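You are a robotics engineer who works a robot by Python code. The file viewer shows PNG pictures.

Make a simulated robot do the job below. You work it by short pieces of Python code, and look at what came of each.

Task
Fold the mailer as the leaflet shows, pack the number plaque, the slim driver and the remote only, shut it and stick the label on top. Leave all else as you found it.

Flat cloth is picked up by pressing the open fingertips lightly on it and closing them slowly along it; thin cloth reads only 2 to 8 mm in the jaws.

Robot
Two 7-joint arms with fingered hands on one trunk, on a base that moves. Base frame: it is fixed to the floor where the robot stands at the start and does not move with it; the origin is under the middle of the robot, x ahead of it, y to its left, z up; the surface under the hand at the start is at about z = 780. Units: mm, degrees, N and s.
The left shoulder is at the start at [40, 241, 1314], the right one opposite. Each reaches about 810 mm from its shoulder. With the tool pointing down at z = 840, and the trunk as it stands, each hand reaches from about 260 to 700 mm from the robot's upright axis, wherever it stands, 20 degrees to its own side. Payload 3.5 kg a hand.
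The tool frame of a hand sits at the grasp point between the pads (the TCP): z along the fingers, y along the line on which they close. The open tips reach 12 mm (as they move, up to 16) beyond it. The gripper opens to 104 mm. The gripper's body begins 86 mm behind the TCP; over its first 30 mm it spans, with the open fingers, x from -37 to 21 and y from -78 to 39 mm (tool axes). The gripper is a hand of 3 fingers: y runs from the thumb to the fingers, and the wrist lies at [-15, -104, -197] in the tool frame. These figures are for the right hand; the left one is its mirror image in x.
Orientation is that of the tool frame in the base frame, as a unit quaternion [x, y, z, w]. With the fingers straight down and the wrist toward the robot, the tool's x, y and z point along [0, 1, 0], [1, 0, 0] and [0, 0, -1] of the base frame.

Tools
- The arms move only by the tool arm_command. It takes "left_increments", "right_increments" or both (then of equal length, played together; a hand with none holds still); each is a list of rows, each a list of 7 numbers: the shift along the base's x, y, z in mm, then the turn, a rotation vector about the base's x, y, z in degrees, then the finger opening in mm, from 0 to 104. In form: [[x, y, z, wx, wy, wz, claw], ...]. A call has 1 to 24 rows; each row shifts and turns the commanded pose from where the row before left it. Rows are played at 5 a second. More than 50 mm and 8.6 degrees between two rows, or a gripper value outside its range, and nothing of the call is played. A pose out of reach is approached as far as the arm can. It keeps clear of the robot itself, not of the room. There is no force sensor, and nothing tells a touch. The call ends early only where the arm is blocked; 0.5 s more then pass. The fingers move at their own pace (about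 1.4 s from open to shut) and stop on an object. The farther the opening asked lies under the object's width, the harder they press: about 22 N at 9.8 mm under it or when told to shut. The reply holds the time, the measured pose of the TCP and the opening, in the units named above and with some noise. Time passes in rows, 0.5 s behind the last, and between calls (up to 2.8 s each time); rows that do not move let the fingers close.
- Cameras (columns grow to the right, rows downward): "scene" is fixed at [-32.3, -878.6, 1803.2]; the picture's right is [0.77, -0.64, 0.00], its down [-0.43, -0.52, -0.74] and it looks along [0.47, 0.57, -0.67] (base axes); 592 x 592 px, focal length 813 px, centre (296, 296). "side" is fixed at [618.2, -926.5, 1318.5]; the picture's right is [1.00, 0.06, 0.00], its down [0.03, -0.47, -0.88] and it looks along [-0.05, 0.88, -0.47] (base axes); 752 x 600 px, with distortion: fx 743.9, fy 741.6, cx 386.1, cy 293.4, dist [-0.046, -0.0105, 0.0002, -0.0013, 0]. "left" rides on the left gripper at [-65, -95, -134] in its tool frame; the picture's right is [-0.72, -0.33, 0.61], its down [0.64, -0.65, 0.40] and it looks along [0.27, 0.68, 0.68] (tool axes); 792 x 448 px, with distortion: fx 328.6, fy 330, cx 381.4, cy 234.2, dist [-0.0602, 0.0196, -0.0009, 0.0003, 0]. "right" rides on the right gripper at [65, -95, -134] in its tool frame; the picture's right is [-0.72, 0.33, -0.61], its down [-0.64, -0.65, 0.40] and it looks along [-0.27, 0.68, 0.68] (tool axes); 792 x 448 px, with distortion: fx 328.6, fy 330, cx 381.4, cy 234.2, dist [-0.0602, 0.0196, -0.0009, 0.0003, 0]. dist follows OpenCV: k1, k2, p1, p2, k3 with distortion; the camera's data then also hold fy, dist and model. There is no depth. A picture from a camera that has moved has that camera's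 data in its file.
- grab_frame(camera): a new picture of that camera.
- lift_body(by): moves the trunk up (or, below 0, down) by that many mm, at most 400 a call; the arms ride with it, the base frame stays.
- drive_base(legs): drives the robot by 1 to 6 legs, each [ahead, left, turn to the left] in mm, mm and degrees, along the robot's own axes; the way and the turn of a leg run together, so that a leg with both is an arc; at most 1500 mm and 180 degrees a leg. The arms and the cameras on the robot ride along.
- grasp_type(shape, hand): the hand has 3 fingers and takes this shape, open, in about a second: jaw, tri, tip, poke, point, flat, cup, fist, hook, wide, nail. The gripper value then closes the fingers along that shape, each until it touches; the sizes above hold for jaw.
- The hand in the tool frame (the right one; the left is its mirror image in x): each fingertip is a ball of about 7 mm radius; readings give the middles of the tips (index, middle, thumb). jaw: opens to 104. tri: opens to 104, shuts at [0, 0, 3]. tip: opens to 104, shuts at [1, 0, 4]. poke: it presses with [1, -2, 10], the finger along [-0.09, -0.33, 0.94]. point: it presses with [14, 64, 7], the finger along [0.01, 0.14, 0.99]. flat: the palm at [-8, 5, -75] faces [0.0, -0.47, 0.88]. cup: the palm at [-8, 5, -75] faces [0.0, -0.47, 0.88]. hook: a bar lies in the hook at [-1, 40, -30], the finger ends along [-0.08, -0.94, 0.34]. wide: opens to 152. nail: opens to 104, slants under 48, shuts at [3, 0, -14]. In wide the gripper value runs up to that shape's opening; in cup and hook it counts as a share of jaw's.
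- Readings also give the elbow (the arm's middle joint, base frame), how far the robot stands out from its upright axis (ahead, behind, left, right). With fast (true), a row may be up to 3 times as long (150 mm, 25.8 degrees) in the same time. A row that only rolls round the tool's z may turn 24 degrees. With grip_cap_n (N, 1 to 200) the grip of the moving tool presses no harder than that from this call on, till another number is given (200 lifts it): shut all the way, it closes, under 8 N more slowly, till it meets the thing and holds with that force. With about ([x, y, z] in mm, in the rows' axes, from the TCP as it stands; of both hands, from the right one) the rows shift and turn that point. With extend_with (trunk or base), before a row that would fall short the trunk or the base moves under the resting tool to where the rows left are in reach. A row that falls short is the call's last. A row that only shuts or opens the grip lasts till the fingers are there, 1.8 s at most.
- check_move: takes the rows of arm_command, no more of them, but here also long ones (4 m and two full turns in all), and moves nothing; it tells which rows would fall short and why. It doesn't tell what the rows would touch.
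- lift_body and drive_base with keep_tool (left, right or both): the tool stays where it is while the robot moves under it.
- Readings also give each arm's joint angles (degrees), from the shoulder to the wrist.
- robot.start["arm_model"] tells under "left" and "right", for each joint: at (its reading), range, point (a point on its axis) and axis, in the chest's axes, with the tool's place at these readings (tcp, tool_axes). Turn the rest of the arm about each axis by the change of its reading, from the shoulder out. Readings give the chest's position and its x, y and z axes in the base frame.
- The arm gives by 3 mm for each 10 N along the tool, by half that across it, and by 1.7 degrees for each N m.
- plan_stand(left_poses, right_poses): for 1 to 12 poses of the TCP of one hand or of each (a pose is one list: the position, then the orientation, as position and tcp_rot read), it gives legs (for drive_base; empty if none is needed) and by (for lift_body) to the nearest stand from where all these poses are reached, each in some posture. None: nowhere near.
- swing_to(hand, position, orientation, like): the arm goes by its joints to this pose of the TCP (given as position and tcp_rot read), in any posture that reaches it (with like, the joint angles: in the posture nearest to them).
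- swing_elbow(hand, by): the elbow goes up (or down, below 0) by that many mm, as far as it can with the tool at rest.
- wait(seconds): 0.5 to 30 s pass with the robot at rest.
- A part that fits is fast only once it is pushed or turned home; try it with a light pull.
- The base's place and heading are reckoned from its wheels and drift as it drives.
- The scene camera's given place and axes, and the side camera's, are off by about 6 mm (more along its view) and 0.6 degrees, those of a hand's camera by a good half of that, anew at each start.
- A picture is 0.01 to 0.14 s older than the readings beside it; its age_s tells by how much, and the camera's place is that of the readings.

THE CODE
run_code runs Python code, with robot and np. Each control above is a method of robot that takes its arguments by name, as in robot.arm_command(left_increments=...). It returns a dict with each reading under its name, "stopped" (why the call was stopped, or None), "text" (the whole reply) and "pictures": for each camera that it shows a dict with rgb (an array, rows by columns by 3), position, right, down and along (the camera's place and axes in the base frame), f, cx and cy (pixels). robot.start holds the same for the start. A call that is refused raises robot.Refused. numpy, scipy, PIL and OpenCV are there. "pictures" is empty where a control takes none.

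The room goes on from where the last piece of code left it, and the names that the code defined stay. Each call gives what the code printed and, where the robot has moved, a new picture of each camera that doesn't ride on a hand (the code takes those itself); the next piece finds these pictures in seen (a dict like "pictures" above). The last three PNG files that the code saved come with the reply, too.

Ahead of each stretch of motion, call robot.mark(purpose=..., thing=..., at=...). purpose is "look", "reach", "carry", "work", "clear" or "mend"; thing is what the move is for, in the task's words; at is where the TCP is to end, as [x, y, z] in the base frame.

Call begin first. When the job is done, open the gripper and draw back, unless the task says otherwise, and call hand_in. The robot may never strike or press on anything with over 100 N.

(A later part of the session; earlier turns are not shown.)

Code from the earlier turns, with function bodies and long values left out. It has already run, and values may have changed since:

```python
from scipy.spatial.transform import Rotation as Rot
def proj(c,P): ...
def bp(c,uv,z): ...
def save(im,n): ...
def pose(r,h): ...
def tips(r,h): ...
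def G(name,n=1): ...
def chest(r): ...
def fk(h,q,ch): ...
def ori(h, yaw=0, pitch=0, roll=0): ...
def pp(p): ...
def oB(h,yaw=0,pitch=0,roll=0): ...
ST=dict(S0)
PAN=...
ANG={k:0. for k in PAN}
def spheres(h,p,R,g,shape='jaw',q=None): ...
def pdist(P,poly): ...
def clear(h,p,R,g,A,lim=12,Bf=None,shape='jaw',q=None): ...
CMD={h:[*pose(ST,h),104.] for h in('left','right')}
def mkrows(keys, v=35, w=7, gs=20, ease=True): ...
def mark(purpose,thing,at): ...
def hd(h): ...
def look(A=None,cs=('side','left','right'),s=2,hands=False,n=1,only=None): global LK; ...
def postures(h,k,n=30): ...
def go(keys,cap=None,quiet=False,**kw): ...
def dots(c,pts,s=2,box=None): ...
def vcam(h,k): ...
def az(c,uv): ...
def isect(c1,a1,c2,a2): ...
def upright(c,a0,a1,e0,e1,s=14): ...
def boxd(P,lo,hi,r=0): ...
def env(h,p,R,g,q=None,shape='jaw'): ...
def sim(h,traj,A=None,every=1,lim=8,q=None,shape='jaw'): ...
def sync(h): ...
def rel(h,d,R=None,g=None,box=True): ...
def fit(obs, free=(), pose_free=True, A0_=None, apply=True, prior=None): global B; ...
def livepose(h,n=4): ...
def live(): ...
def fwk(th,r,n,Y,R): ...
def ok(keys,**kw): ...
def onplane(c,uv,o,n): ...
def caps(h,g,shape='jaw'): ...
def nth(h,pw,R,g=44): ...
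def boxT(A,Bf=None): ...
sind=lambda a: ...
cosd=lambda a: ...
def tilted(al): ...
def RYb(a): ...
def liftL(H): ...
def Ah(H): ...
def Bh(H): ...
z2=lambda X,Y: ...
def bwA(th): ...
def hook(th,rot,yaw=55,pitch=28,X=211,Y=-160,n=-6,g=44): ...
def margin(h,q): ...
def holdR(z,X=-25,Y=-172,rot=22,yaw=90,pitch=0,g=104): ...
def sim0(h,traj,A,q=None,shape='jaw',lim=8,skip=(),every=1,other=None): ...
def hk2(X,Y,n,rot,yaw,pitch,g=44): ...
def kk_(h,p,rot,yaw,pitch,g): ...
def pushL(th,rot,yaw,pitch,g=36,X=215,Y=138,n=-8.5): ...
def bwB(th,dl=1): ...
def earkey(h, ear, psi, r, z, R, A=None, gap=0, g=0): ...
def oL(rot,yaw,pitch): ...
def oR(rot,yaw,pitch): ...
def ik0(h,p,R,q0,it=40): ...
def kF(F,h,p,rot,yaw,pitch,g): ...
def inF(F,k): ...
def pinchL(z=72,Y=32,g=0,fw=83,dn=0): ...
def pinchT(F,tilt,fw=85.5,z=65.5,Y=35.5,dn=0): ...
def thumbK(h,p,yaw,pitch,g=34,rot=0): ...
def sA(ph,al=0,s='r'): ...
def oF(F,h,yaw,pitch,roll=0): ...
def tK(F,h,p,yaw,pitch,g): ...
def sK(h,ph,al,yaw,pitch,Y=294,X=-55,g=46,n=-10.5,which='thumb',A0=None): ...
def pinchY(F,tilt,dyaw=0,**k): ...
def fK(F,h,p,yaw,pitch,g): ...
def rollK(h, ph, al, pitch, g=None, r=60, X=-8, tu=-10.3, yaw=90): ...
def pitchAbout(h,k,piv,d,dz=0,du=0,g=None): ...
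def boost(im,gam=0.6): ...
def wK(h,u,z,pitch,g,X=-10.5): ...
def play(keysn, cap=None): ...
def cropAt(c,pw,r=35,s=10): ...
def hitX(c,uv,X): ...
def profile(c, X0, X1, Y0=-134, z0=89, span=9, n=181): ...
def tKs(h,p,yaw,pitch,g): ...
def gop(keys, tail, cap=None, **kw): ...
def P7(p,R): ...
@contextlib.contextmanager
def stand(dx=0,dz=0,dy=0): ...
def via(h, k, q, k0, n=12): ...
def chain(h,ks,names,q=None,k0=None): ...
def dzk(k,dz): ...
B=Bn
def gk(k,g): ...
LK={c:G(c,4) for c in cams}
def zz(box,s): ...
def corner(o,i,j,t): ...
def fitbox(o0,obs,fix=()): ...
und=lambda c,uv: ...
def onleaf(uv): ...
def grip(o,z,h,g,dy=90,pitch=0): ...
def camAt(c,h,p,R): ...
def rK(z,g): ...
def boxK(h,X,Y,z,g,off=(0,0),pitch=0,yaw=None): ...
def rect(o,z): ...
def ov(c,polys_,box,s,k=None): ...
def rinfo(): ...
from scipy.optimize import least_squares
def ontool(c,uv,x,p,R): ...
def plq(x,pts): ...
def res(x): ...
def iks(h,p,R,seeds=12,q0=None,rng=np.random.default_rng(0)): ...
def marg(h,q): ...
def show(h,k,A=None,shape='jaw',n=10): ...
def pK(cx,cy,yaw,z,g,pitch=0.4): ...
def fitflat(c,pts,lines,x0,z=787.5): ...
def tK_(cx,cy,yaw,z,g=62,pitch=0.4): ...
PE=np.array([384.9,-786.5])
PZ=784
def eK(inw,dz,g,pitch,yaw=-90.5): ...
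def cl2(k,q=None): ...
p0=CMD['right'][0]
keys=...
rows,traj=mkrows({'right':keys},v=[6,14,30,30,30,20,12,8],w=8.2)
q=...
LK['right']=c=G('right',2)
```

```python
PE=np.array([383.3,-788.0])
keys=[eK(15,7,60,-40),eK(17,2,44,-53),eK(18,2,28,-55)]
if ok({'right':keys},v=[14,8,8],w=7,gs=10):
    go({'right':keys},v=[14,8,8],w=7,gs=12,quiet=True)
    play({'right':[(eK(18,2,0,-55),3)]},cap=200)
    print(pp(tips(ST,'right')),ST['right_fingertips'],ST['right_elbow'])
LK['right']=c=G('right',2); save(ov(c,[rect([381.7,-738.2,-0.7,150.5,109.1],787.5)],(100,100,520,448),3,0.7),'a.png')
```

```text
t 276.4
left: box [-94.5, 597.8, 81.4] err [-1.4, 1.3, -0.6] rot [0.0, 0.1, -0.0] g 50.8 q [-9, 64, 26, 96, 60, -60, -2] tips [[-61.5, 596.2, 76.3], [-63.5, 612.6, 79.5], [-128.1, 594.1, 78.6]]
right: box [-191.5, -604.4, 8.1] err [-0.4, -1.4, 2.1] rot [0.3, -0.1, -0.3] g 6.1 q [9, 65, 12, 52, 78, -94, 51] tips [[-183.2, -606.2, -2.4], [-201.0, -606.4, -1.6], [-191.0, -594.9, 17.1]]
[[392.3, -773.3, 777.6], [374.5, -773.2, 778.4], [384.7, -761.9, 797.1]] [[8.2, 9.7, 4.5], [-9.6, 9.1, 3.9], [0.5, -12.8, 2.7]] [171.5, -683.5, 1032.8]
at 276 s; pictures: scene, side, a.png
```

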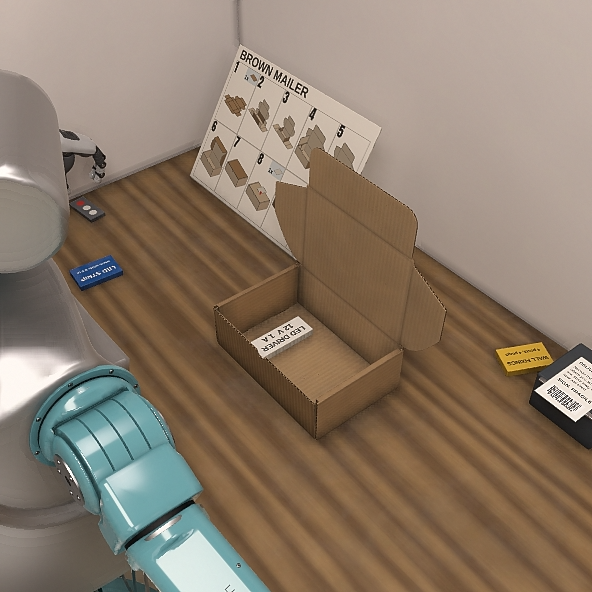

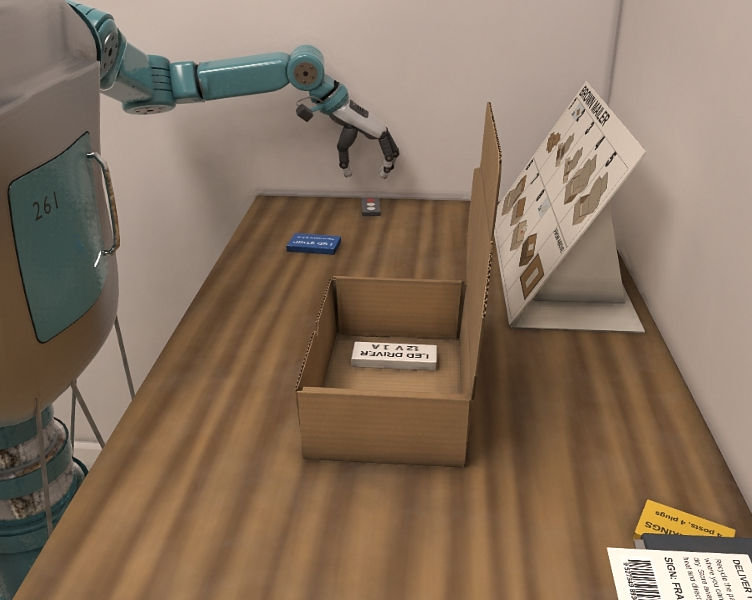

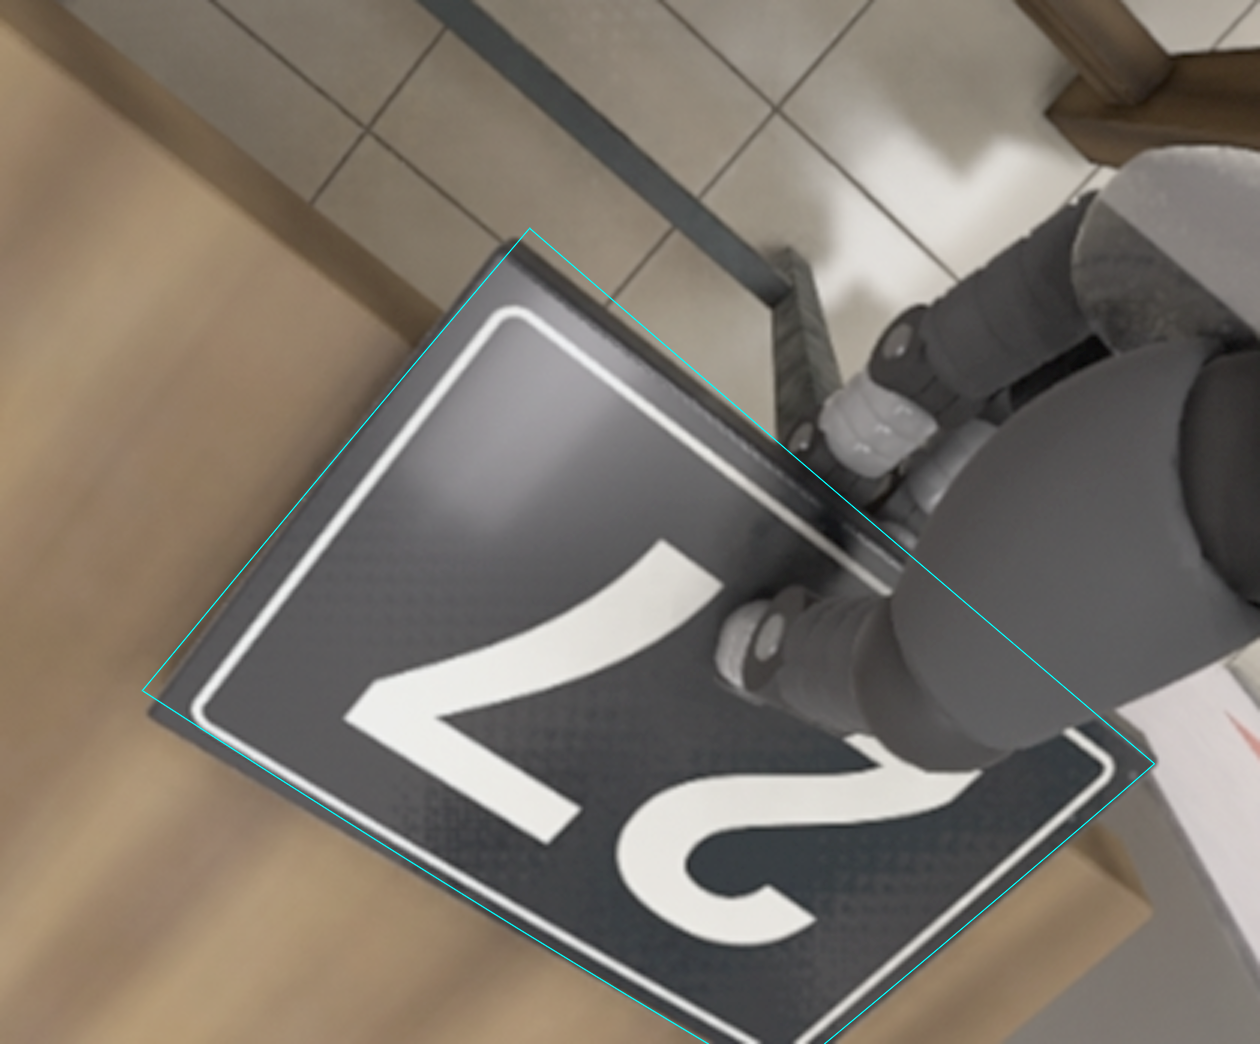

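```python
def hK(x,y,z,yaw,pitch,g=0,roll=0): return (np.array([x,y,z],float),ori('right',yaw,pitch,roll),g)
keys=[hK(385,-767,808,-90.5,-55),hK(388,-752,835,-90.5,-52),hK(396,-720,865,-88,-46),hK(410,-680,890,-80,-38)]
rows,traj=mkrows({'right':keys},v=[12,15,18,20],w=6); q=np.array(ST['right_joint angles'])
for i,k in enumerate(traj['right']):
    q,e=ik0('right',k[0],k[1],q); print(i+1,pp(k[0]),np.round(q).astype(int).tolist(),round(e),np.round(fk('right',q,chest(ST))[2][3]).astype(int).tolist(),env('right',*k,q=q),{a:b for a,b in cl2(k).items() if 'tab' in a})
```

```text
1 [384.6, -769.6, 792.6] [7, 65, 13, 54, 79, -94, 53] 0 [165, -684, 1037] {} {'tab:thumb': 10.1, 'tab:index': 6.9, 'tab:middle': 6.8}
2 [384.9, -767.8, 804.2] [5, 66, 15, 57, 80, -95, 55] 0 [161, -686, 1041] {} {'tab:index': 12.6, 'tab:middle': 12.5}
3 [385.6, -764.0, 816.4] [1, 67, 18, 61, 81, -96, 57] 0 [154, -688, 1045] {} {}
4 [387.1, -756.2, 829.2] [-5, 67, 24, 67, 81, -96, 62] 0 [142, -690, 1049] {} {}
5 [389.2, -746.7, 841.4] [-9, 67, 28, 74, 80, -97, 66] 0 [133, -691, 1051] {} {}
6 [392.1, -734.4, 853.3] [-12, 67, 32, 81, 78, -99, 70] 0 [127, -691, 1051] {} {}
7 [395.8, -720.6, 864.5] [-14, 67, 34, 87, 77, -100, 74] 0 [123, -691, 1052] {'stub': (39, 'elbow')} {}
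8 [400.4, -706.1, 874.9] [-15, 67, 35, 93, 76, -101, 77] 0 [122, -692, 1055] {} {}
9 [406.1, -690.1, 884.6] [-15, 68, 35, 99, 74, -101, 79] 0 [124, -694, 1060] {} {}
10 [410.0, -680.0, 890.0] [-15, 69, 34, 102, 74, -101, 81] 0 [127, -695, 1064] {} {}
at 276 s; pictures: none, as the robot has not moved
```

```python
mark('carry','number plaque',B.w([0,-25,20]))
go({'right':keys},v=[12,15,18,20],w=6); print(ST['right_fingertips'],ST['right_elbow'])
LK['right']=c=G('right',2); save(ov(c,[],(0,0,792,448),2,0.7),'a.png')
```

```text
t 279.0 10 rows
left: box [-94.3, 597.5, 81.7] err [-1.2, 1.0, -0.3] rot [0.0, 0.1, -0.0] g 50.8 q [-9, 64, 25, 95, 60, -59, -3] tips [[-61.3, 595.9, 76.6], [-63.3, 612.3, 79.8], [-127.9, 593.8, 78.9]]
right: box [-168.7, -514.1, 110.1] err [-1.8, -1.4, 0.1] rot [-0.2, -0.1, -0.2] g 4.8 q [-15, 69, 34, 102, 74, -101, 80] tips [[-161.2, -515.9, 102.3], [-177.7, -520.8, 102.7], [-170.2, -502.4, 114.7]]
[[7.0, 7.3, 4.2], [-10.1, 8.4, 2.8], [0.7, -12.1, 3.6]] [127.9, -692.3, 1069.0]
at 279 s; pictures: scene, side, a.png
```

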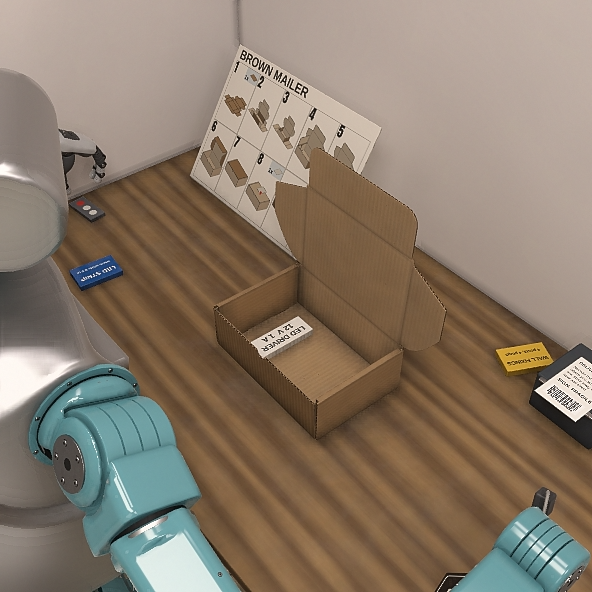

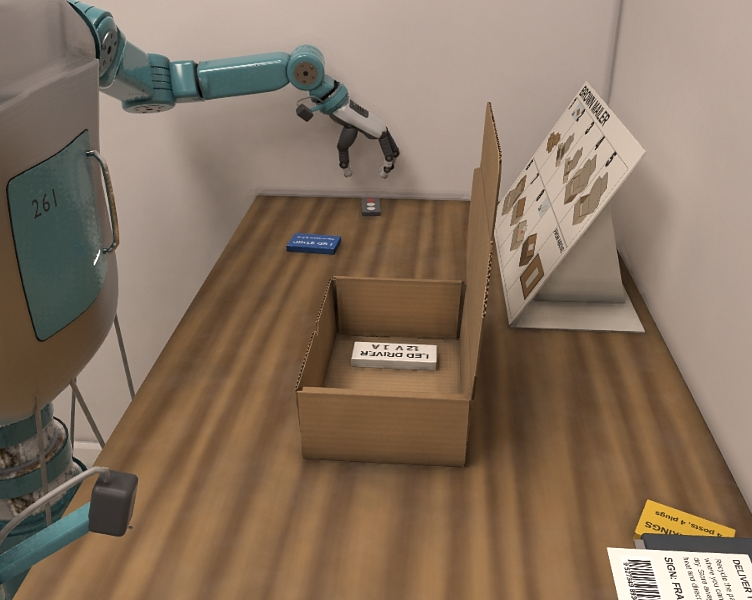

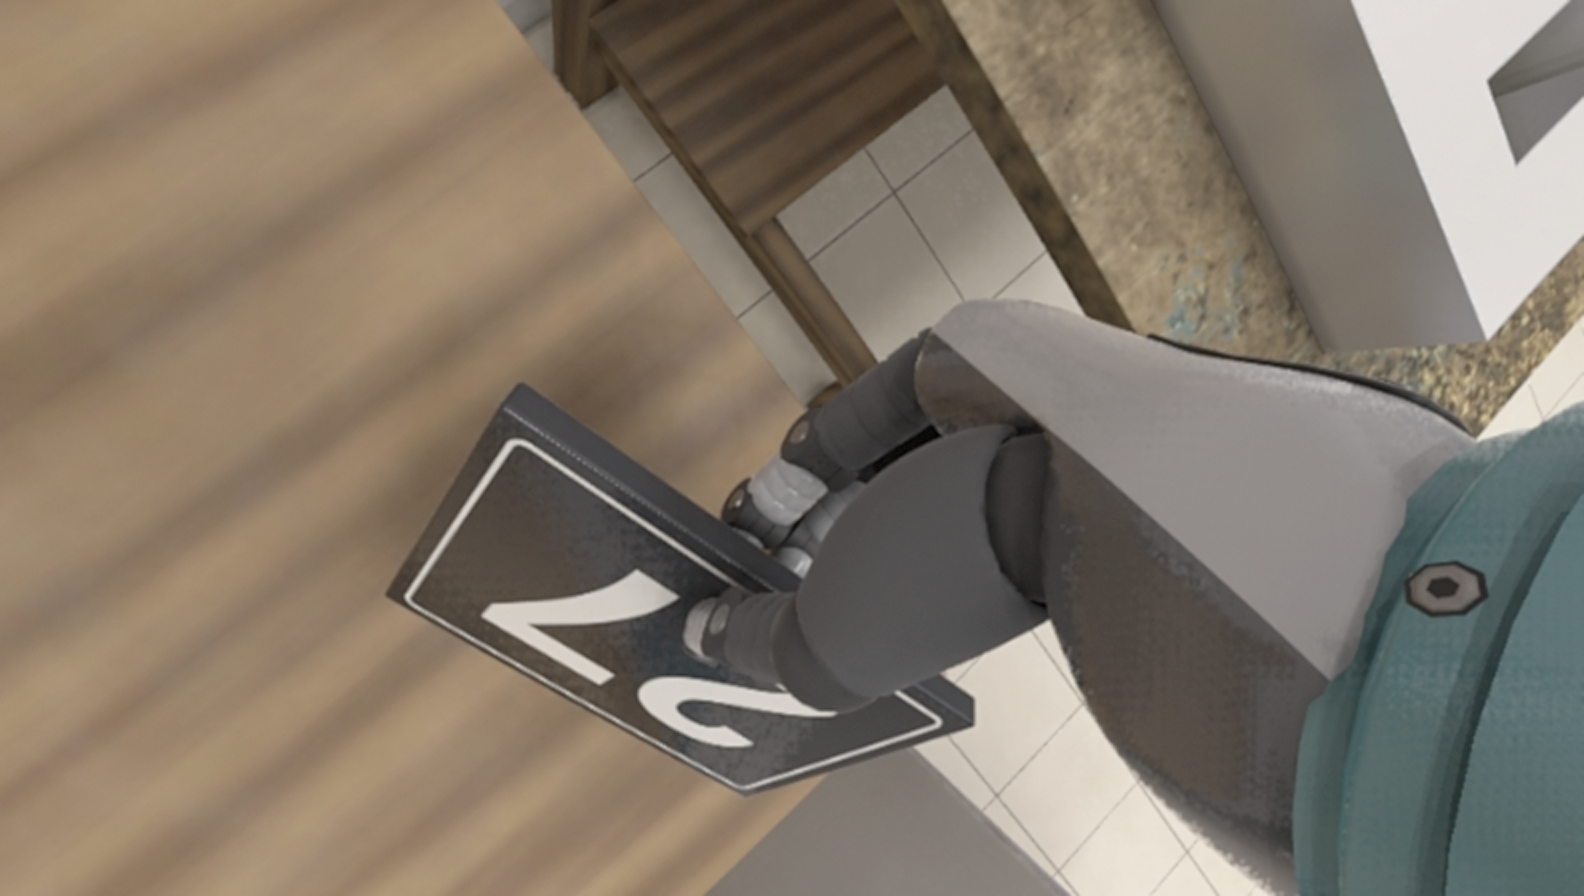

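```python
def pnp(c,uvs,x0=None):
    p,R=pose(ST,'right')
    # plaque frame in tool: a along tool x, b along tool z (away from hand), n toward the fingers; top face at n=0
    P=np.array([(75.2,0,-54.5),(75.2,0,54.5),(-75.2,0,54.5),(-75.2,0,-54.5)])
    def W(x): return x[:3]+P@Rot.from_rotvec(np.radians(x[3:])).as_matrix().T
    def res(x): 
        q=proj(c,p+W(x)@R.T); return np.concatenate([q[i]-u for i,u in enumerate(uvs) if u is not None])
    s=least_squares(res,x0 if x0 is not None else [0,-5,35,0,0,0]); print('in tool',pp(s.x),'res',pp(s.fun)); print('corners tool',pp(W(s.x)),'\nworld',pp(p+W(s.x)@R.T)); return s.x
PT=pnp(c,[z2(503,404),z2(387,595),z2(748,797),z2(975,725)])
```

```text
in tool [-4.6, -5.0, 38.2, 5.7, -3.1, -4.0] res [0.0, -0.0, -0.1, -0.0, 0.1, -0.0, -0.1, 0.0]
corners tool [[73.4, -5.1, -12.2], [67.2, -15.7, 96.1], [-82.6, -4.8, 88.6], [-76.4, 5.7, -19.7]] 
world [[481.1, -672.3, 903.0], [462.4, -599.7, 823.9], [317.0, -638.1, 822.9], [335.7, -710.8, 902.0]]
at 279 s; pictures: none, as the robot has not moved
```

```python
def plaqT(PT):
    Rr=Rot.from_rotvec(np.radians(PT[3:])).as_matrix(); o=PT[:3]+[1.6,-3.5,0]; return o,Rr
def plaq_pts(k,PT,n=(11,9)):
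    o,Rr=plaqT(PT); a,b=np.meshgrid(np.linspace(-75.2,75.2,n[0]),np.linspace(-54.5,54.5,n[1]))
    P=np.vstack([np.c_[a.ravel(),np.full(a.size,t),b.ravel()] for t in(0,7.5)]); return k[0]+(o+P@Rr.T)@k[1].T
def plaq_clear(k,PT,lim=20):
    P=plaq_pts(k,PT,(31,23)); T=boxT(ANG,None); out={}
    for nm in PAN:
        d=pdist((P-T[nm][:3,3])@T[nm][:3,:3],PAN[nm][3]).min()
        if d<lim: out[nm]=round(float(d))
    out['zmin']=round(P[:,2].min()-780); return out
def lowK(X,Y,z,pitch,PT,g=0):
    # hand pose that puts the middle of the plaque's lower bottom edge at box (X,Y,z), that edge level and along X
    o,Rr=plaqT(PT); R=oB('right',90,pitch,0); e=R@Rr[:,0]; t=B.w([-1,0,0])-B.w([0,0,0])
    ax=np.cross(e,t); R=Rot.from_rotvec(ax/np.linalg.norm(ax)*np.arcsin(np.linalg.norm(ax))).as_matrix()@R
    E=o+Rr@np.array([0,7.5,54.5]); return (B.w([X,Y,z])-R@E,R,g)
kA=lowK(-24,-215,106,-36,PT); kB=lowK(-16,-120,106,-40,PT); kC=lowK(-2,-103,70,-40,PT); kD=lowK(0,-107,12,-40,PT)
keys=[hK(440,-625,905,-45,-24),hK(485,-545,925,5,-16),hK(530,-440,945,55,-26),kA,kB,kC,kD]
rows,traj=mkrows({'right':keys},v=[30,30,30,30,25,16,14],w=8.2); q=np.array(ST['right_joint angles'])
for i,k in enumerate(traj['right']):
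    q,e=ik0('right',k[0],k[1],q); print(i+1,np.round(B.l(k[0])).astype(int).tolist(),np.round(q).astype(int).tolist(),round(e),np.round(fk('right',q,chest(ST))[2][3]).astype(int).tolist(),env('right',*k,q=q),clear('right',*k,ANG,lim=15,q=q),plaq_clear(k,PT))
```

```text
1 [-164, -507, 112] [-15, 70, 32, 104, 73, -100, 79] 0 [128, -697, 1072] {} {} {'zmin': 40}
2 [-159, -497, 114] [-15, 72, 30, 107, 72, -98, 77] 0 [133, -699, 1079] {} {} {'zmin': 39}
3 [-153, -486, 117] [-14, 74, 28, 110, 71, -96, 74] 0 [137, -702, 1087] {} {} {'zmin': 40}
4 [-148, -476, 120] [-14, 76, 26, 113, 70, -94, 72] 0 [142, -704, 1096] {} {} {'zmin': 40}
5 [-142, -465, 123] [-13, 78, 24, 115, 70, -91, 69] 0 [147, -706, 1105] {} {} {'zmin': 41}
6 [-136, -455, 126] [-13, 80, 22, 117, 69, -88, 67] 0 [152, -707, 1115] {} {} {'zmin': 42}
7 [-131, -444, 128] [-12, 83, 20, 119, 70, -85, 64] 0 [157, -708, 1125] {} {} {'zmin': 43}
8 [-125, -434, 131] [-12, 85, 18, 120, 70, -81, 60] 0 [162, -709, 1137] {} {} {'zmin': 44}
9 [-118, -423, 134] [-11, 88, 16, 121, 71, -76, 56] 0 [168, -710, 1151] {} {} {'zmin': 46}
10 [-112, -412, 137] [-12, 92, 15, 121, 73, -71, 52] 0 [175, -709, 1169] {} {} {'zmin': 48}
11 [-106, -401, 139] [-14, 96, 15, 122, 76, -65, 47] 0 [184, -707, 1188] {} {} {'zmin': 50}
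12 [-100, -389, 142] [-17, 100, 16, 121, 79, -60, 42] 0 [195, -703, 1206] {} {} {'zmin': 53}
13 [-94, -377, 145] [-20, 104, 18, 121, 82, -56, 37] 0 [207, -698, 1222] {} {} {'zmin': 55}
14 [-88, -364, 148] [-23, 108, 20, 119, 86, -52, 31] 0 [222, -691, 1236] {} {} {'zmin': 58}
15 [-82, -351, 151] [-27, 113, 23, 118, 91, -50, 23] 0 [238, -682, 1248] {} {} {'zmin': 61}
16 [-76, -338, 153] [-30, 117, 26, 115, 96, -49, 15] 0 [255, -672, 1258] {} {} {'zmin': 65}
17 [-70, -324, 156] [-34, 121, 29, 113, 102, -49, 7] 0 [274, -660, 1266] {} {} {'zmin': 68}
18 [-64, -309, 159] [-37, 125, 32, 111, 106, -50, 0] 0 [292, -647, 1271] {} {} {'zmin': 73}
19 [-58, -293, 162] [-40, 129, 36, 108, 110, -51, -7] 0 [311, -632, 1276] {} {} {'zmin': 77}
20 [-52, -276, 164] [-43, 133, 39, 105, 113, -53, -12] 0 [329, -615, 1279] {} {} {'zmin': 82}
21 [-46, -256, 167] [-45, 138, 42, 103, 115, -55, -17] 0 [347, -595, 1282] {} {} {'zmin': 87}
22 [-40, -232, 171] [-47, 143, 45, 100, 117, -58, -22] 0 [366, -570, 1284] {} {} {'zmin': 93}
23 [-33, -205, 174] [-52, 147, 53, 97, 114, -63, -25] 1 [384, -552, 1272] {} {} {'zmin': 98}
24 [-28, -178, 177] [-63, 147, 68, 94, 105, -75, -24] 11 [400, -548, 1232] {} {} {'zmin': 103}
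25 [-24, -154, 178] [-66, 147, 74, 91, 102, -79, -23] 42 [403, -548, 1222] {} {} {'zmin': 106}
26 [-22, -129, 177] [-66, 147, 75, 89, 102, -80, -21] 76 [403, -547, 1223] {} {} {'zmin': 107}
27 [-21, -104, 177] [-66, 147, 76, 87, 101, -81, -18] 109 [403, -547, 1223] {} {} {'zmin': 108}
28 [-20, -80, 176] [-66, 147, 77, 86, 101, -82, -16] 139 [403, -547, 1223] {} {} {'sr': 20, 'pr': 20, 'zmin': 108}
29 [-18, -62, 174] [-66, 147, 77, 85, 101, -82, -14] 162 [403, -547, 1223] {} {} {'fw': 15, 'efr': 18, 'ebr': 19, 'sr': 18, 'pr': 16, 'ir': 16, 'zmin': 107}
30 [-15, -52, 172] [-66, 147, 77, 84, 101, -82, -14] 176 [403, -547, 1223] {} {} {'fw': 13, 'pr': 17, 'ir': 17, 'zmin': 105}
31 [-10, -45, 162] [-66, 147, 76, 82, 101, -81, -14] 190 [403, -547, 1223] {} {} {'fw': 7, 'efr': 18, 'ebr': 19, 'pr': 15, 'ir': 15, 'zmin': 94}
32 [-4, -39, 147] [-66, 147, 74, 81, 100, -79, -14] 202 [403, -548, 1222] {} {} {'fw': 11, 'bw': 17, 'lid': 18, 'efr': 19, 'ebr': 19, 'pr': 16, 'ir': 16, 'zmin': 80}
33 [-2, -38, 134] [-66, 147, 73, 81, 100, -77, -14] 208 [403, -548, 1221] {} {} {'fw': 12, 'bw': 14, 'lid': 15, 'ir': 17, 'zmin': 67}
34 [-2, -38, 122] [-66, 147, 71, 81, 100, -75, -14] 212 [403, -548, 1221] {} {} {'fw': 12, 'bw': 13, 'lid': 15, 'ir': 17, 'zmin': 55}
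35 [-1, -38, 110] [-66, 147, 70, 81, 100, -73, -14] 216 [403, -548, 1220] {} {} {'fw': 12, 'bw': 12, 'lid': 14, 'ir': 17, 'zmin': 43}
36 [-1, -39, 98] [-66, 147, 69, 81, 99, -72, -14] 220 [403, -548, 1219] {} {} {'fw': 12, 'bw': 11, 'lid': 14, 'efr': 20, 'ebr': 20, 'ir': 16, 'zmin': 31}
37 [0, -41, 86] [-66, 147, 67, 81, 99, -70, -13] 224 [403, -549, 1219] {} {} {'base': 16, 'fw': 11, 'bw': 11, 'lid': 14, 'efr': 18, 'ebr': 18, 'ir': 15, 'zmin': 19}
38 [0, -42, 79] [-66, 147, 66, 81, 99, -69, -13] 225 [403, -549, 1218] {} {} {'base': 9, 'fw': 10, 'bw': 10, 'lid': 14, 'efr': 17, 'ebr': 17, 'ir': 13, 'zmin': 12}
at 279 s; pictures: none, as the robot has not moved
```

```python
keys=[hK(480,-672,890,-52,-24),hK(560,-615,892,0,-12),hK(585,-490,915,52,-18),kA,kB,kC,kD]
rows,traj=mkrows({'right':keys},v=[30,30,30,30,25,16,14],w=8.2); q=np.array(ST['right_joint angles'])
for i,k in enumerate(traj['right']):
    q,e=ik0('right',k[0],k[1],q); print(i+1,np.round(B.l(k[0])).astype(int).tolist(),np.round(q).astype(int).tolist(),round(e),np.round(fk('right',q,chest(ST))[2][3]).astype(int).tolist(),env('right',*k,q=q),clear('right',*k,ANG,lim=15,q=q),plaq_clear(k,PT))
print(ok({'right':keys[:4]},v=30,w=8.2))
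```

```text
1 [-156, -512, 110] [-13, 72, 29, 101, 74, -98, 79] 0 [135, -700, 1080] {} {} {'zmin': 38}
2 [-137, -511, 110] [-10, 78, 21, 101, 74, -92, 76] 0 [151, -705, 1104] {} {} {'zmin': 34}
3 [-120, -508, 110] [-5, 87, 9, 101, 77, -82, 74] 0 [167, -709, 1142] {} {} {'zmin': 31}
4 [-105, -505, 110] [-14, 99, 7, 101, 84, -68, 72] 0 [190, -705, 1198] {} {} {'zmin': 28}
5 [-91, -502, 110] [-20, 103, 10, 101, 84, -63, 69] 0 [202, -701, 1210] {} {} {'zmin': 25}
6 [-77, -497, 110] [-23, 105, 12, 101, 83, -58, 65] 0 [211, -698, 1217] {} {} {'zmin': 24}
7 [-64, -490, 110] [-26, 107, 14, 101, 83, -54, 60] 0 [220, -694, 1223] {} {} {'zmin': 22}
8 [-51, -482, 111] [-29, 109, 15, 100, 83, -50, 54] 0 [228, -691, 1226] {} {} {'zmin': 21}
9 [-39, -473, 111] [-31, 110, 17, 100, 84, -46, 47] 0 [236, -688, 1228] {} {} {'zmin': 20}
10 [-30, -463, 111] [-33, 111, 19, 99, 86, -43, 40] 0 [243, -685, 1230] {} {} {'zmin': 20}
11 [-22, -452, 112] [-36, 112, 21, 98, 89, -40, 31] 0 [249, -683, 1230] {} {} {'zmin': 20}
12 [-16, -441, 112] [-38, 113, 23, 97, 93, -38, 23] 0 [255, -680, 1230] {} {} {'zmin': 20}
13 [-11, -427, 114] [-40, 115, 26, 96, 98, -38, 12] 0 [264, -677, 1230] {} {} {'zmin': 22}
14 [-6, -411, 116] [-43, 116, 29, 95, 104, -39, 2] 0 [274, -672, 1230] {} {} {'zmin': 24}
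15 [-2, -393, 120] [-46, 118, 33, 93, 109, -41, -8] 0 [286, -665, 1230] {} {} {'zmin': 28}
16 [2, -374, 124] [-49, 121, 37, 92, 113, -43, -16] 0 [299, -657, 1231] {} {} {'zmin': 33}
17 [4, -353, 128] [-51, 124, 39, 91, 116, -45, -23] 0 [313, -647, 1234] {} {} {'zmin': 38}
18 [5, -332, 132] [-52, 127, 42, 90, 118, -48, -27] 0 [326, -636, 1237] {} {} {'zmin': 43}
19 [5, -310, 137] [-53, 131, 43, 91, 119, -50, -30] 0 [339, -623, 1242] {} {} {'zmin': 49}
20 [1, -286, 145] [-53, 135, 44, 91, 119, -52, -31] 0 [352, -607, 1251] {} {} {'zmin': 58}
21 [-5, -259, 153] [-52, 140, 45, 92, 119, -55, -32] 0 [365, -586, 1261] {} {} {'zmin': 70}
22 [-12, -231, 162] [-51, 145, 47, 93, 119, -58, -33] 0 [378, -562, 1271] {} {} {'zmin': 82}
23 [-18, -203, 170] [-56, 147, 56, 93, 113, -65, -30] 2 [390, -551, 1258] {} {} {'zmin': 94}
24 [-23, -176, 176] [-65, 147, 70, 92, 104, -76, -26] 13 [402, -548, 1225] {} {} {'zmin': 103}
25 [-24, -151, 178] [-66, 147, 74, 91, 102, -80, -23] 45 [403, -548, 1222] {} {} {'zmin': 106}
26 [-24, -124, 177] [-66, 147, 75, 89, 101, -81, -20] 80 [403, -547, 1223] {} {} {'zmin': 107}
27 [-22, -97, 177] [-66, 147, 76, 87, 101, -82, -17] 116 [403, -547, 1223] {} {} {'zmin': 108}
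28 [-20, -74, 175] [-66, 147, 77, 86, 101, -82, -15] 147 [403, -547, 1223] {} {} {'fw': 17, 'efr': 20, 'sr': 17, 'pr': 17, 'ir': 20, 'zmin': 108}
29 [-17, -57, 174] [-66, 147, 77, 84, 101, -82, -14] 169 [403, -547, 1223] {} {} {'fw': 15, 'efr': 19, 'ebr': 20, 'sr': 20, 'pr': 16, 'ir': 16, 'zmin': 106}
30 [-13, -48, 168] [-66, 147, 76, 83, 101, -81, -14] 183 [403, -547, 1223] {} {} {'fw': 10, 'pr': 16, 'ir': 16, 'zmin': 100}
31 [-6, -41, 153] [-66, 147, 75, 82, 100, -79, -14] 197 [403, -548, 1222] {} {} {'fw': 9, 'bw': 20, 'lid': 20, 'efr': 18, 'ebr': 18, 'pr': 14, 'ir': 14, 'zmin': 86}
32 [-3, -38, 138] [-66, 147, 73, 81, 100, -77, -14] 207 [403, -548, 1221] {} {} {'fw': 12, 'bw': 15, 'lid': 16, 'ir': 17, 'zmin': 71}
33 [-2, -38, 126] [-66, 147, 72, 81, 100, -76, -14] 211 [403, -548, 1221] {} {} {'fw': 12, 'bw': 14, 'lid': 15, 'ir': 17, 'zmin': 58}
34 [-1, -38, 113] [-66, 147, 70, 81, 100, -74, -14] 216 [403, -548, 1220] {} {} {'fw': 12, 'bw': 12, 'lid': 14, 'ir': 17, 'zmin': 46}
35 [-1, -39, 100] [-66, 147, 69, 81, 99, -72, -14] 220 [403, -548, 1219] {} {} {'fw': 12, 'bw': 11, 'lid': 14, 'efr': 20, 'ebr': 20, 'ir': 16, 'zmin': 33}
36 [0, -41, 87] [-66, 147, 67, 81, 99, -70, -13] 223 [403, -549, 1219] {} {} {'base': 17, 'fw': 11, 'bw': 11, 'lid': 14, 'efr': 18, 'ebr': 18, 'ir': 15, 'zmin': 20}
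37 [0, -42, 79] [-66, 147, 66, 81, 99, -69, -13] 225 [403, -549, 1218] {} {} {'base': 9, 'fw': 10, 'bw': 10, 'lid': 14, 'efr': 17, 'ebr': 17, 'ir': 13, 'zmin': 12}
True
at 279 s; pictures: scene, side
```

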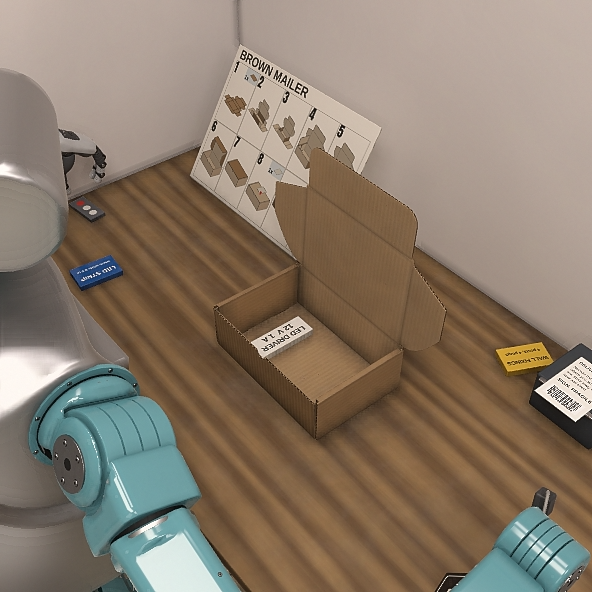

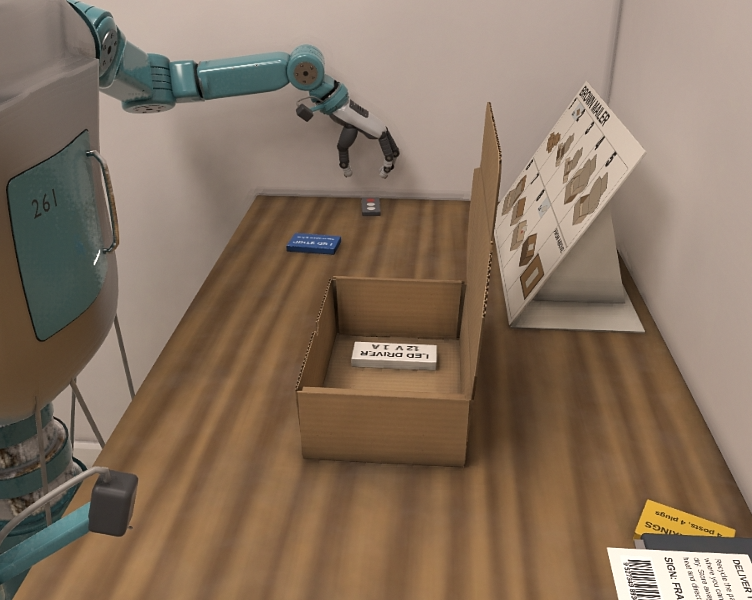

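```python
def ev(keys,v,w=8.2,q0=None,h='right',verbose=False,PT_=None):
    rows,traj=mkrows({h:keys},v=v,w=w); q=np.array(ST[h+'_joint angles'] if q0 is None else q0,float); Q=[];E=[];EL=[]
    for i,k in enumerate(traj[h]):
        q,e=ik0(h,k[0],k[1],q); Q.append(q);E.append(e);EL.append(fk(h,q,chest(ST))[2][3])
        if verbose: print(i+1,np.round(B.l(k[0])).astype(int).tolist(),np.round(q).astype(int).tolist(),round(e),np.round(EL[-1]).astype(int).tolist(),env(h,*k,q=q),clear(h,*k,ANG,lim=15,q=q),plaq_clear(k,PT_) if PT_ is not None else '')
    Q=np.array(Q); print('n',len(Q),'maxerr',round(max(E)),'j2max',round(Q[:,1].max()),'j6min',round(Q[:,5].min()),'dqmax',round(np.abs(np.diff(Q,axis=0)).max()),'end',np.round(Q[-1]).astype(int).tolist())
for name,ks in {
 'a':[hK(420,-690,885,-40,-22),hK(430,-690,882,20,-14),hK(470,-640,882,75,-14),hK(545,-520,890,86,-22)],
 'b':[hK(410,-670,880,-40,-26),hK(415,-640,880,20,-20),hK(460,-570,880,70,-22),hK(530,-470,900,86,-28)],
 'c':[hK(420,-640,878,-50,-30),hK(450,-580,878,0,-24),hK(500,-510,880,55,-26),hK(545,-440,905,84,-30)],
 'd':[hK(470,-640,876,-70,-34),hK(540,-580,876,-40,-30),hK(590,-520,878,10,-24),hK(580,-450,900,65,-28)],
 'e':[hK(470,-620,876,-80,-38),hK(540,-540,876,-70,-36),hK(570,-480,880,-10,-24),hK(570,-430,905,60,-28)],
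 }.items():
    print(name,end=' '); ev(ks+[kA,kB,kC,kD],[30,30,30,30,30,25,16,14])
```

```text
a n 49 maxerr 225 j2max 147 j6min -99 dqmax 13 end [-66, 147, 66, 81, 99, -69, -13]
b n 44 maxerr 225 j2max 147 j6min -100 dqmax 13 end [-66, 147, 66, 81, 99, -69, -13]
c n 45 maxerr 225 j2max 147 j6min -99 dqmax 12 end [-66, 147, 66, 81, 99, -69, -13]
d n 39 maxerr 0 j2max 81 j6min -114 dqmax 22 end [76, 0, -67, 62, 57, -100, -29]
e n 44 maxerr 0 j2max 80 j6min -112 dqmax 19 end [78, 1, -70, 62, 60, -99, -28]
at 279 s; pictures: none, as the robot has not moved
```

```python
def okall(keys,h='right',**kw):
    rows,traj=mkrows({h:keys},**kw); T=[tuple(CMD[h])]+traj[h]; idx=np.unique(np.linspace(0,len(T)-1,min(25,len(T))).round().astype(int)); R_=[]
    for a,b in zip(idx[:-1],idx[1:]): R_.append(np.r_[T[b][0]-T[a][0],np.degrees(Rot.from_matrix(T[b][1]@T[a][1].T).as_rotvec()),T[b][2]])
    r=robot.check_move(**{h+'_increments':np.round(R_,3).tolist()}); print(r['text'].split('\nt:')[0][:600])
routes={'b':[hK(410,-670,880,-40,-26),hK(415,-640,880,20,-20),hK(460,-570,880,70,-22),hK(530,-470,900,86,-28)],
 'f':[hK(480,-672,890,-52,-24),hK(560,-615,892,0,-12),hK(585,-490,915,52,-18)],
 'd':[hK(470,-640,876,-70,-34),hK(540,-580,876,-40,-30),hK(590,-520,878,10,-24),hK(580,-450,900,65,-28)],
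 'g':[hK(480,-640,878,-66,-33),hK(555,-570,878,-30,-26),hK(590,-500,884,20,-18),hK(580,-430,912,65,-24)]}
for n,ks in routes.items():
    v=[30]*len(ks)+[30,25,16,14]; print(n,end=' '); ev(ks+[kA,kB,kC,kD],v); okall(ks+[kA,kB,kC,kD],v=v,w=8.2)
```

```text
b n 44 maxerr 225 j2max 147 j6min -100 dqmax 13 end [-66, 147, 66, 81, 99, -69, -13]
every row is in reach
right fingertips at the last pose, as now bent (base frame): [[576.0, -211.0, 852.0], [593.0, -210.0, 852.0], [581.0, -225.0, 865.0]]
f n 37 maxerr 225 j2max 147 j6min -98 dqmax 15 end [-66, 147, 66, 81, 99, -69, -13]
every row is in reach
right fingertips at the last pose, as now bent (base frame): [[576.0, -211.0, 852.0], [593.0, -210.0, 851.0], [581.0, -225.0, 865.0]]
d n 39 maxerr 0 j2max 81 j6min -114 dqmax 22 end [76, 0, -67, 62, 57, -100, -29]
every row is in reach
right fingertips at the last pose, as now bent (base frame): [[576.0, -211.0, 852.0], [593.0, -210.0, 852.0], [581.0, -225.0, 865.0]]
g n 37 maxerr 0 j2max 83 j6min -114 dqmax 23 end [77, 0, -68, 62, 58, -100, -29]
every row is in reach
right fingertips at the last pose, as now bent (base frame): [[576.0, -211.0, 852.0], [593.0, -210.0, 851.0], [581.0, -225.0, 865.0]]
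at 279 s; pictures: scene, side
```

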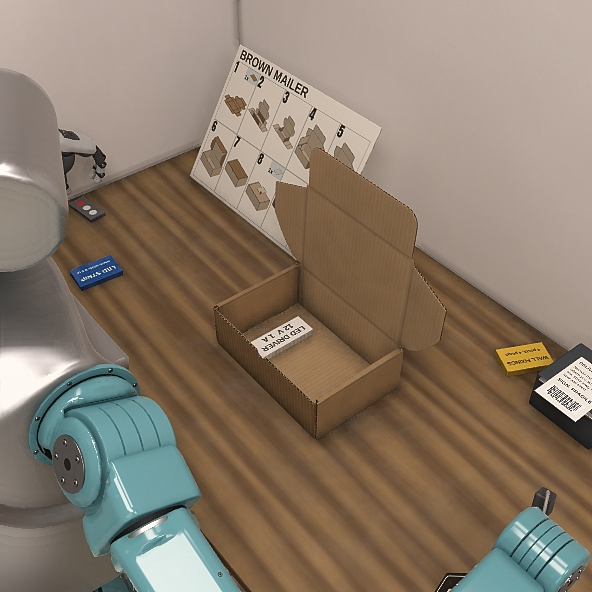

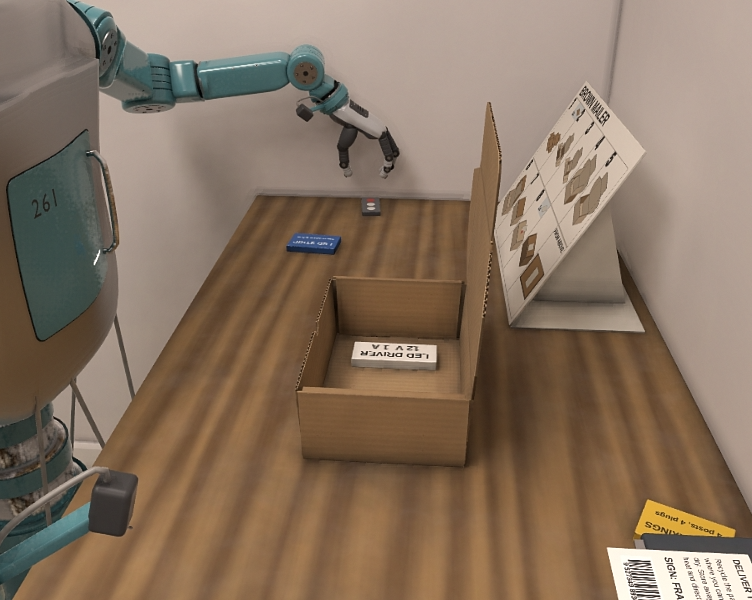

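```python
ks=[hK(480,-640,882,-66,-33),hK(555,-570,884,-30,-26),hK(590,-500,890,20,-18),hK(580,-430,918,65,-24)]
ev(ks+[kA],[30]*5,verbose=False)
rows,traj=mkrows({'right':ks+[kA]},v=30,w=8.2); print([plaq_clear(k,PT) for k in traj['right'][::3]])
go({'right':ks+[kA]},v=30,w=8.2); print(ST['right_fingertips'],ST['right_elbow'])
LK['right']=c=G('right',2); o,Rr=plaqT(PT); p,R=pose(ST,'right')
P4=np.array([(75.2,0,-54.5),(75.2,0,54.5),(-75.2,0,54.5),(-75.2,0,-54.5)])
save(ov(c,[p+(PT[:3]+P4@Rr.T)@R.T],(0,0,792,448),2,0.7),'a.png')
```

```text
n 25 maxerr 0 j2max 84 j6min -114 dqmax 23 end [78, 22, -56, 91, 69, -114, -26]
[{'zmin': 37}, {'zmin': 26}, {'zmin': 23}, {'zmin': 21}, {'zmin': 20}, {'zmin': 25}, {'zmin': 42}, {'zmin': 69}, {'zmin': 106}]
NOTE ['right hand out of reach, approached as far as the arm can: row 12 (row 12: joint 1, 2 at its end (1 is at the shoulder); short by 6.0 mm and 1.0 degrees)']
left: box [-94.1, 597.6, 81.9] err [-1.0, 1.1, -0.1] rot [0.0, 0.1, -0.0] g 50.8 q [-10, 65, 26, 96, 60, -60, -2] tips [[-61.1, 596.0, 76.8], [-63.1, 612.4, 80.0], [-127.7, 593.9, 79.1]]
right: box [-22.6, -181.0, 168.9] err [0.0, 0.0, 0.0] rot [0.0, 0.0, 0.0] g 4.4 q [-65, 147, 71, 93, 104, -76, -25] tips [[-30.0, -175.0, 161.7], [-10.1, -176.0, 161.0], [-26.8, -191.8, 172.5]]
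[[8.2, 8.0, 3.4], [-11.7, 9.9, 3.1], [2.6, -11.4, 3.1]] [404.2, -549.0, 1217.5]
at 285 s; pictures: scene, side, a.png
```

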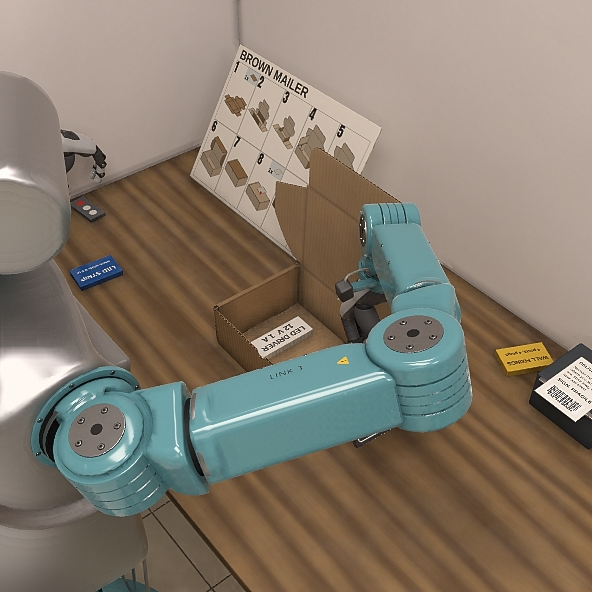

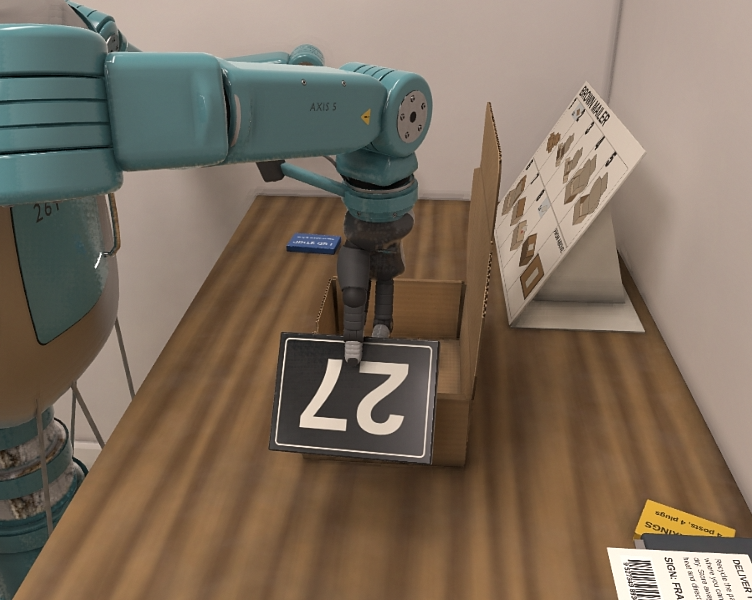

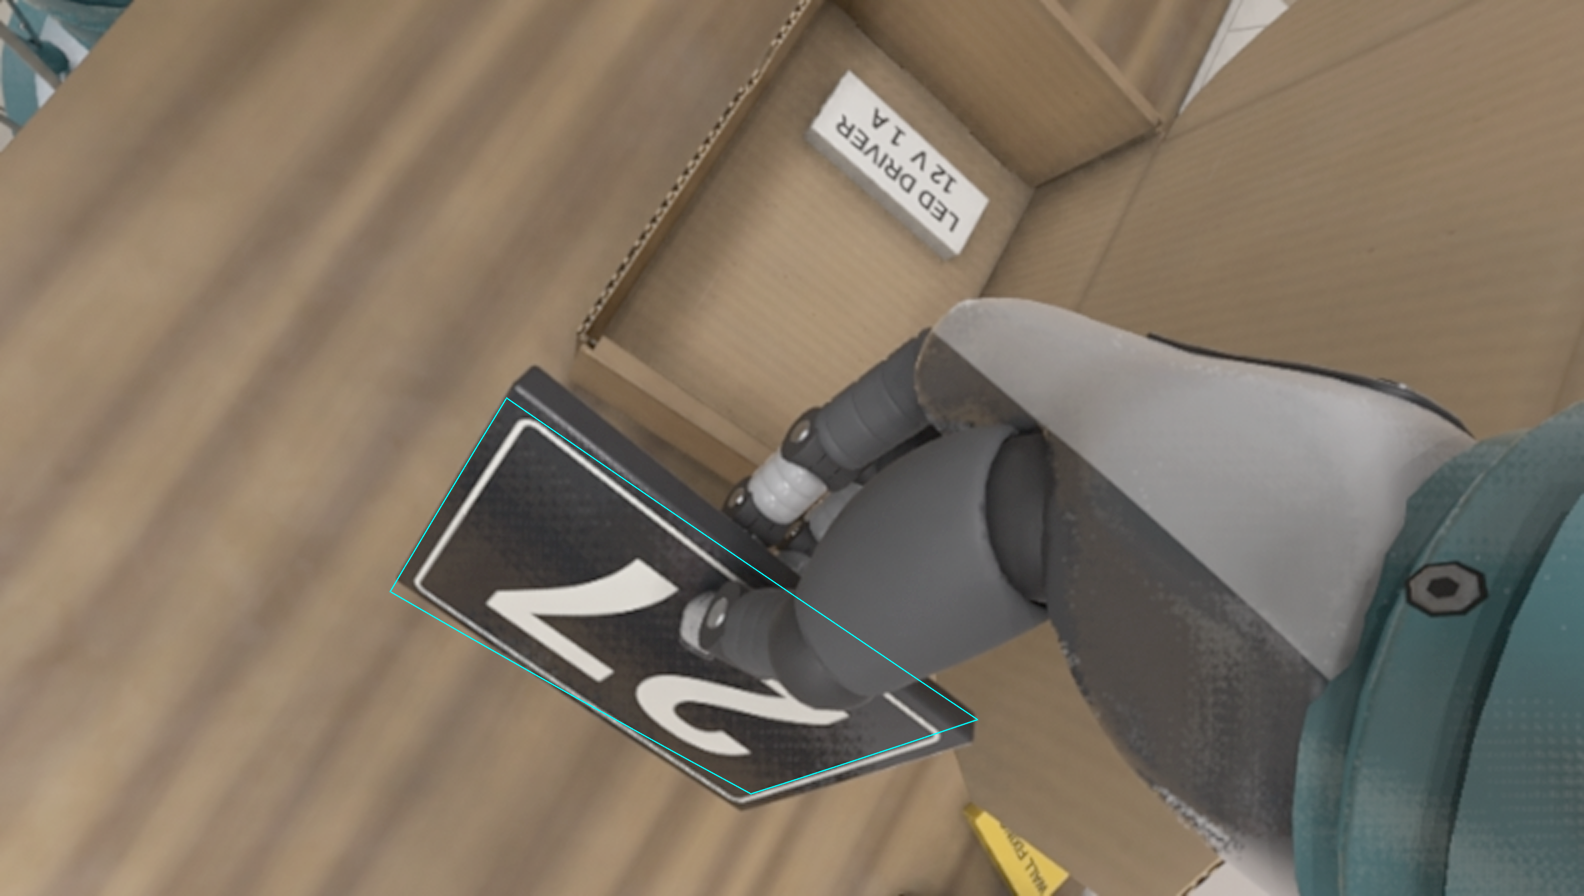

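```python
PT=pnp(c,[z2(516,383),z2(397,580),z2(742,810),z2(973,742)],PT)
q0=np.array(ST['right_joint angles'])
def lin(qa,qb,n=11):
    pa=fk('right',qa,chest(ST))[0]; pb=fk('right',qb,chest(ST))[0]
    for t in np.linspace(0,1,n):
        q=qa+(qb-qa)*t; p,R,pts,_=fk('right',q,chest(ST)); print(round(t,1),np.round(p).astype(int).tolist(),'dev',round(np.linalg.norm(p-(pa+(pb-pa)*t))),'toolz',pp(R[:,2]*100),'elb',np.round(pts[3]).astype(int).tolist(),plaq_clear((p,R,0),PT),env('right',p,R,0,q=q))
qb,e=ik0('right',kA[0],kA[1],[90,25,-70,91,80,-100,-26],it=100); print(np.round(qb),e); lin(q0,qb)
km=hK(570,-500,925,70,-26)
qa=q0.copy()
for t in np.linspace(0,1,8)[1:]:
    R_=Rot.from_rotvec(Rot.from_matrix(km[1]@CMD['right'][1].T).as_rotvec()*t).as_matrix()@CMD['right'][1]
    qa,e=ik0('right',CMD['right'][0]+(km[0]-CMD['right'][0])*t,R_,qa)
print('mid',np.round(qa),e); lin(qa,qb)
```

```text
in tool [-3.9, -6.0, 38.7, 5.7, -3.1, 0.6] res [-0.0, 0.5, -0.2, -0.7, 0.2, 0.5, 0.0, -0.3]
corners tool [[74.1, -0.0, -11.3], [68.3, -10.9, 97.0], [-81.9, -12.1, 88.8], [-76.1, -1.2, -19.5]] 
world [[486.8, -333.1, 958.0], [482.6, -401.2, 873.0], [631.5, -420.6, 881.3], [635.7, -352.6, 966.3]]
[  89.   27.  -71.   91.   81. -103.  -23.] 0.011606116952319617
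0.0 [560, -350, 948] dev 0 toolz [-8.1, -53.7, -84.0] elb [404, -548, 1216] {'zmin': 89} {}
0.1 [576, -496, 999] dev 158 toolz [-15.1, -63.4, -75.9] elb [349, -603, 1258] {'zmin': 139} {}
0.2 [544, -618, 1033] dev 286 toolz [-27.7, -61.5, -73.8] elb [284, -649, 1270] {'zmin': 170} {}
0.3 [489, -697, 1029] dev 370 toolz [-39.2, -50.2, -77.1] elb [224, -683, 1249] {'zmin': 163} {}
0.4 [443, -726, 988] dev 405 toolz [-46.4, -34.0, -81.8] elb [184, -703, 1201] {'zmin': 125} {}
0.5 [426, -705, 931] dev 392 toolz [-49.7, -18.5, -84.8] elb [174, -708, 1141] {'zmin': 74} {}
0.6 [442, -645, 884] dev 339 toolz [-50.7, -9.0, -85.7] elb [197, -696, 1083] {'zmin': 14} {}
0.7 [476, -561, 865] dev 259 toolz [-49.6, -9.1, -86.4] elb [247, -669, 1045] {'zmin': -13} {}
0.8 [513, -470, 876] dev 167 toolz [-43.6, -19.3, -87.9] elb [312, -629, 1037] {'zmin': -2} {}
0.9 [541, -388, 910] dev 78 toolz [-29.3, -37.3, -88.0] elb [375, -577, 1061] {'zmin': 41} {}
1.0 [558, -324, 958] dev 0 toolz [-5.8, -58.5, -80.9] elb [421, -519, 1115] {'zmin': 102} {}
mid [-66. 125.  68.  90. 105. -71. -39.] 0.04719730260236947
0.0 [570, -500, 925] dev 0 toolz [-15.0, -41.2, -89.9] elb [335, -637, 1193] {'zmin': 60} {}
0.1 [545, -607, 958] dev 131 toolz [-22.4, -46.6, -85.6] elb [282, -669, 1215] {'zmin': 93} {}
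0.2 [499, -682, 966] dev 230 toolz [-31.7, -42.2, -84.9] elb [229, -692, 1210] {'zmin': 101} {}
0.3 [453, -715, 945] dev 291 toolz [-39.4, -31.0, -86.5] elb [187, -705, 1180] {'zmin': 83} {}
0.4 [427, -706, 905] dev 311 toolz [-44.1, -17.4, -88.1] elb [168, -708, 1134] {'zmin': 42} {}
0.5 [429, -662, 866] dev 294 toolz [-46.7, -6.2, -88.2] elb [176, -699, 1083] {'zmin': -8} {}
0.6 [452, -592, 842] dev 249 toolz [-48.0, -1.3, -87.7] elb [209, -680, 1042] {'zmin': -39} {}
0.7 [485, -512, 844] dev 187 toolz [-47.0, -5.2, -88.1] elb [262, -650, 1020] {'zmin': -41} {}
0.8 [517, -435, 868] dev 120 toolz [-41.0, -17.8, -89.5] elb [323, -612, 1025] {'zmin': -14} {}
0.9 [540, -370, 908] dev 57 toolz [-27.1, -36.9, -88.9] elb [380, -568, 1058] {'zmin': 38} {}
1.0 [558, -324, 958] dev 0 toolz [-5.8, -58.5, -80.9] elb [421, -519, 1115] {'zmin': 102} {}
at 285 s; pictures: none, as the robot has not moved
```

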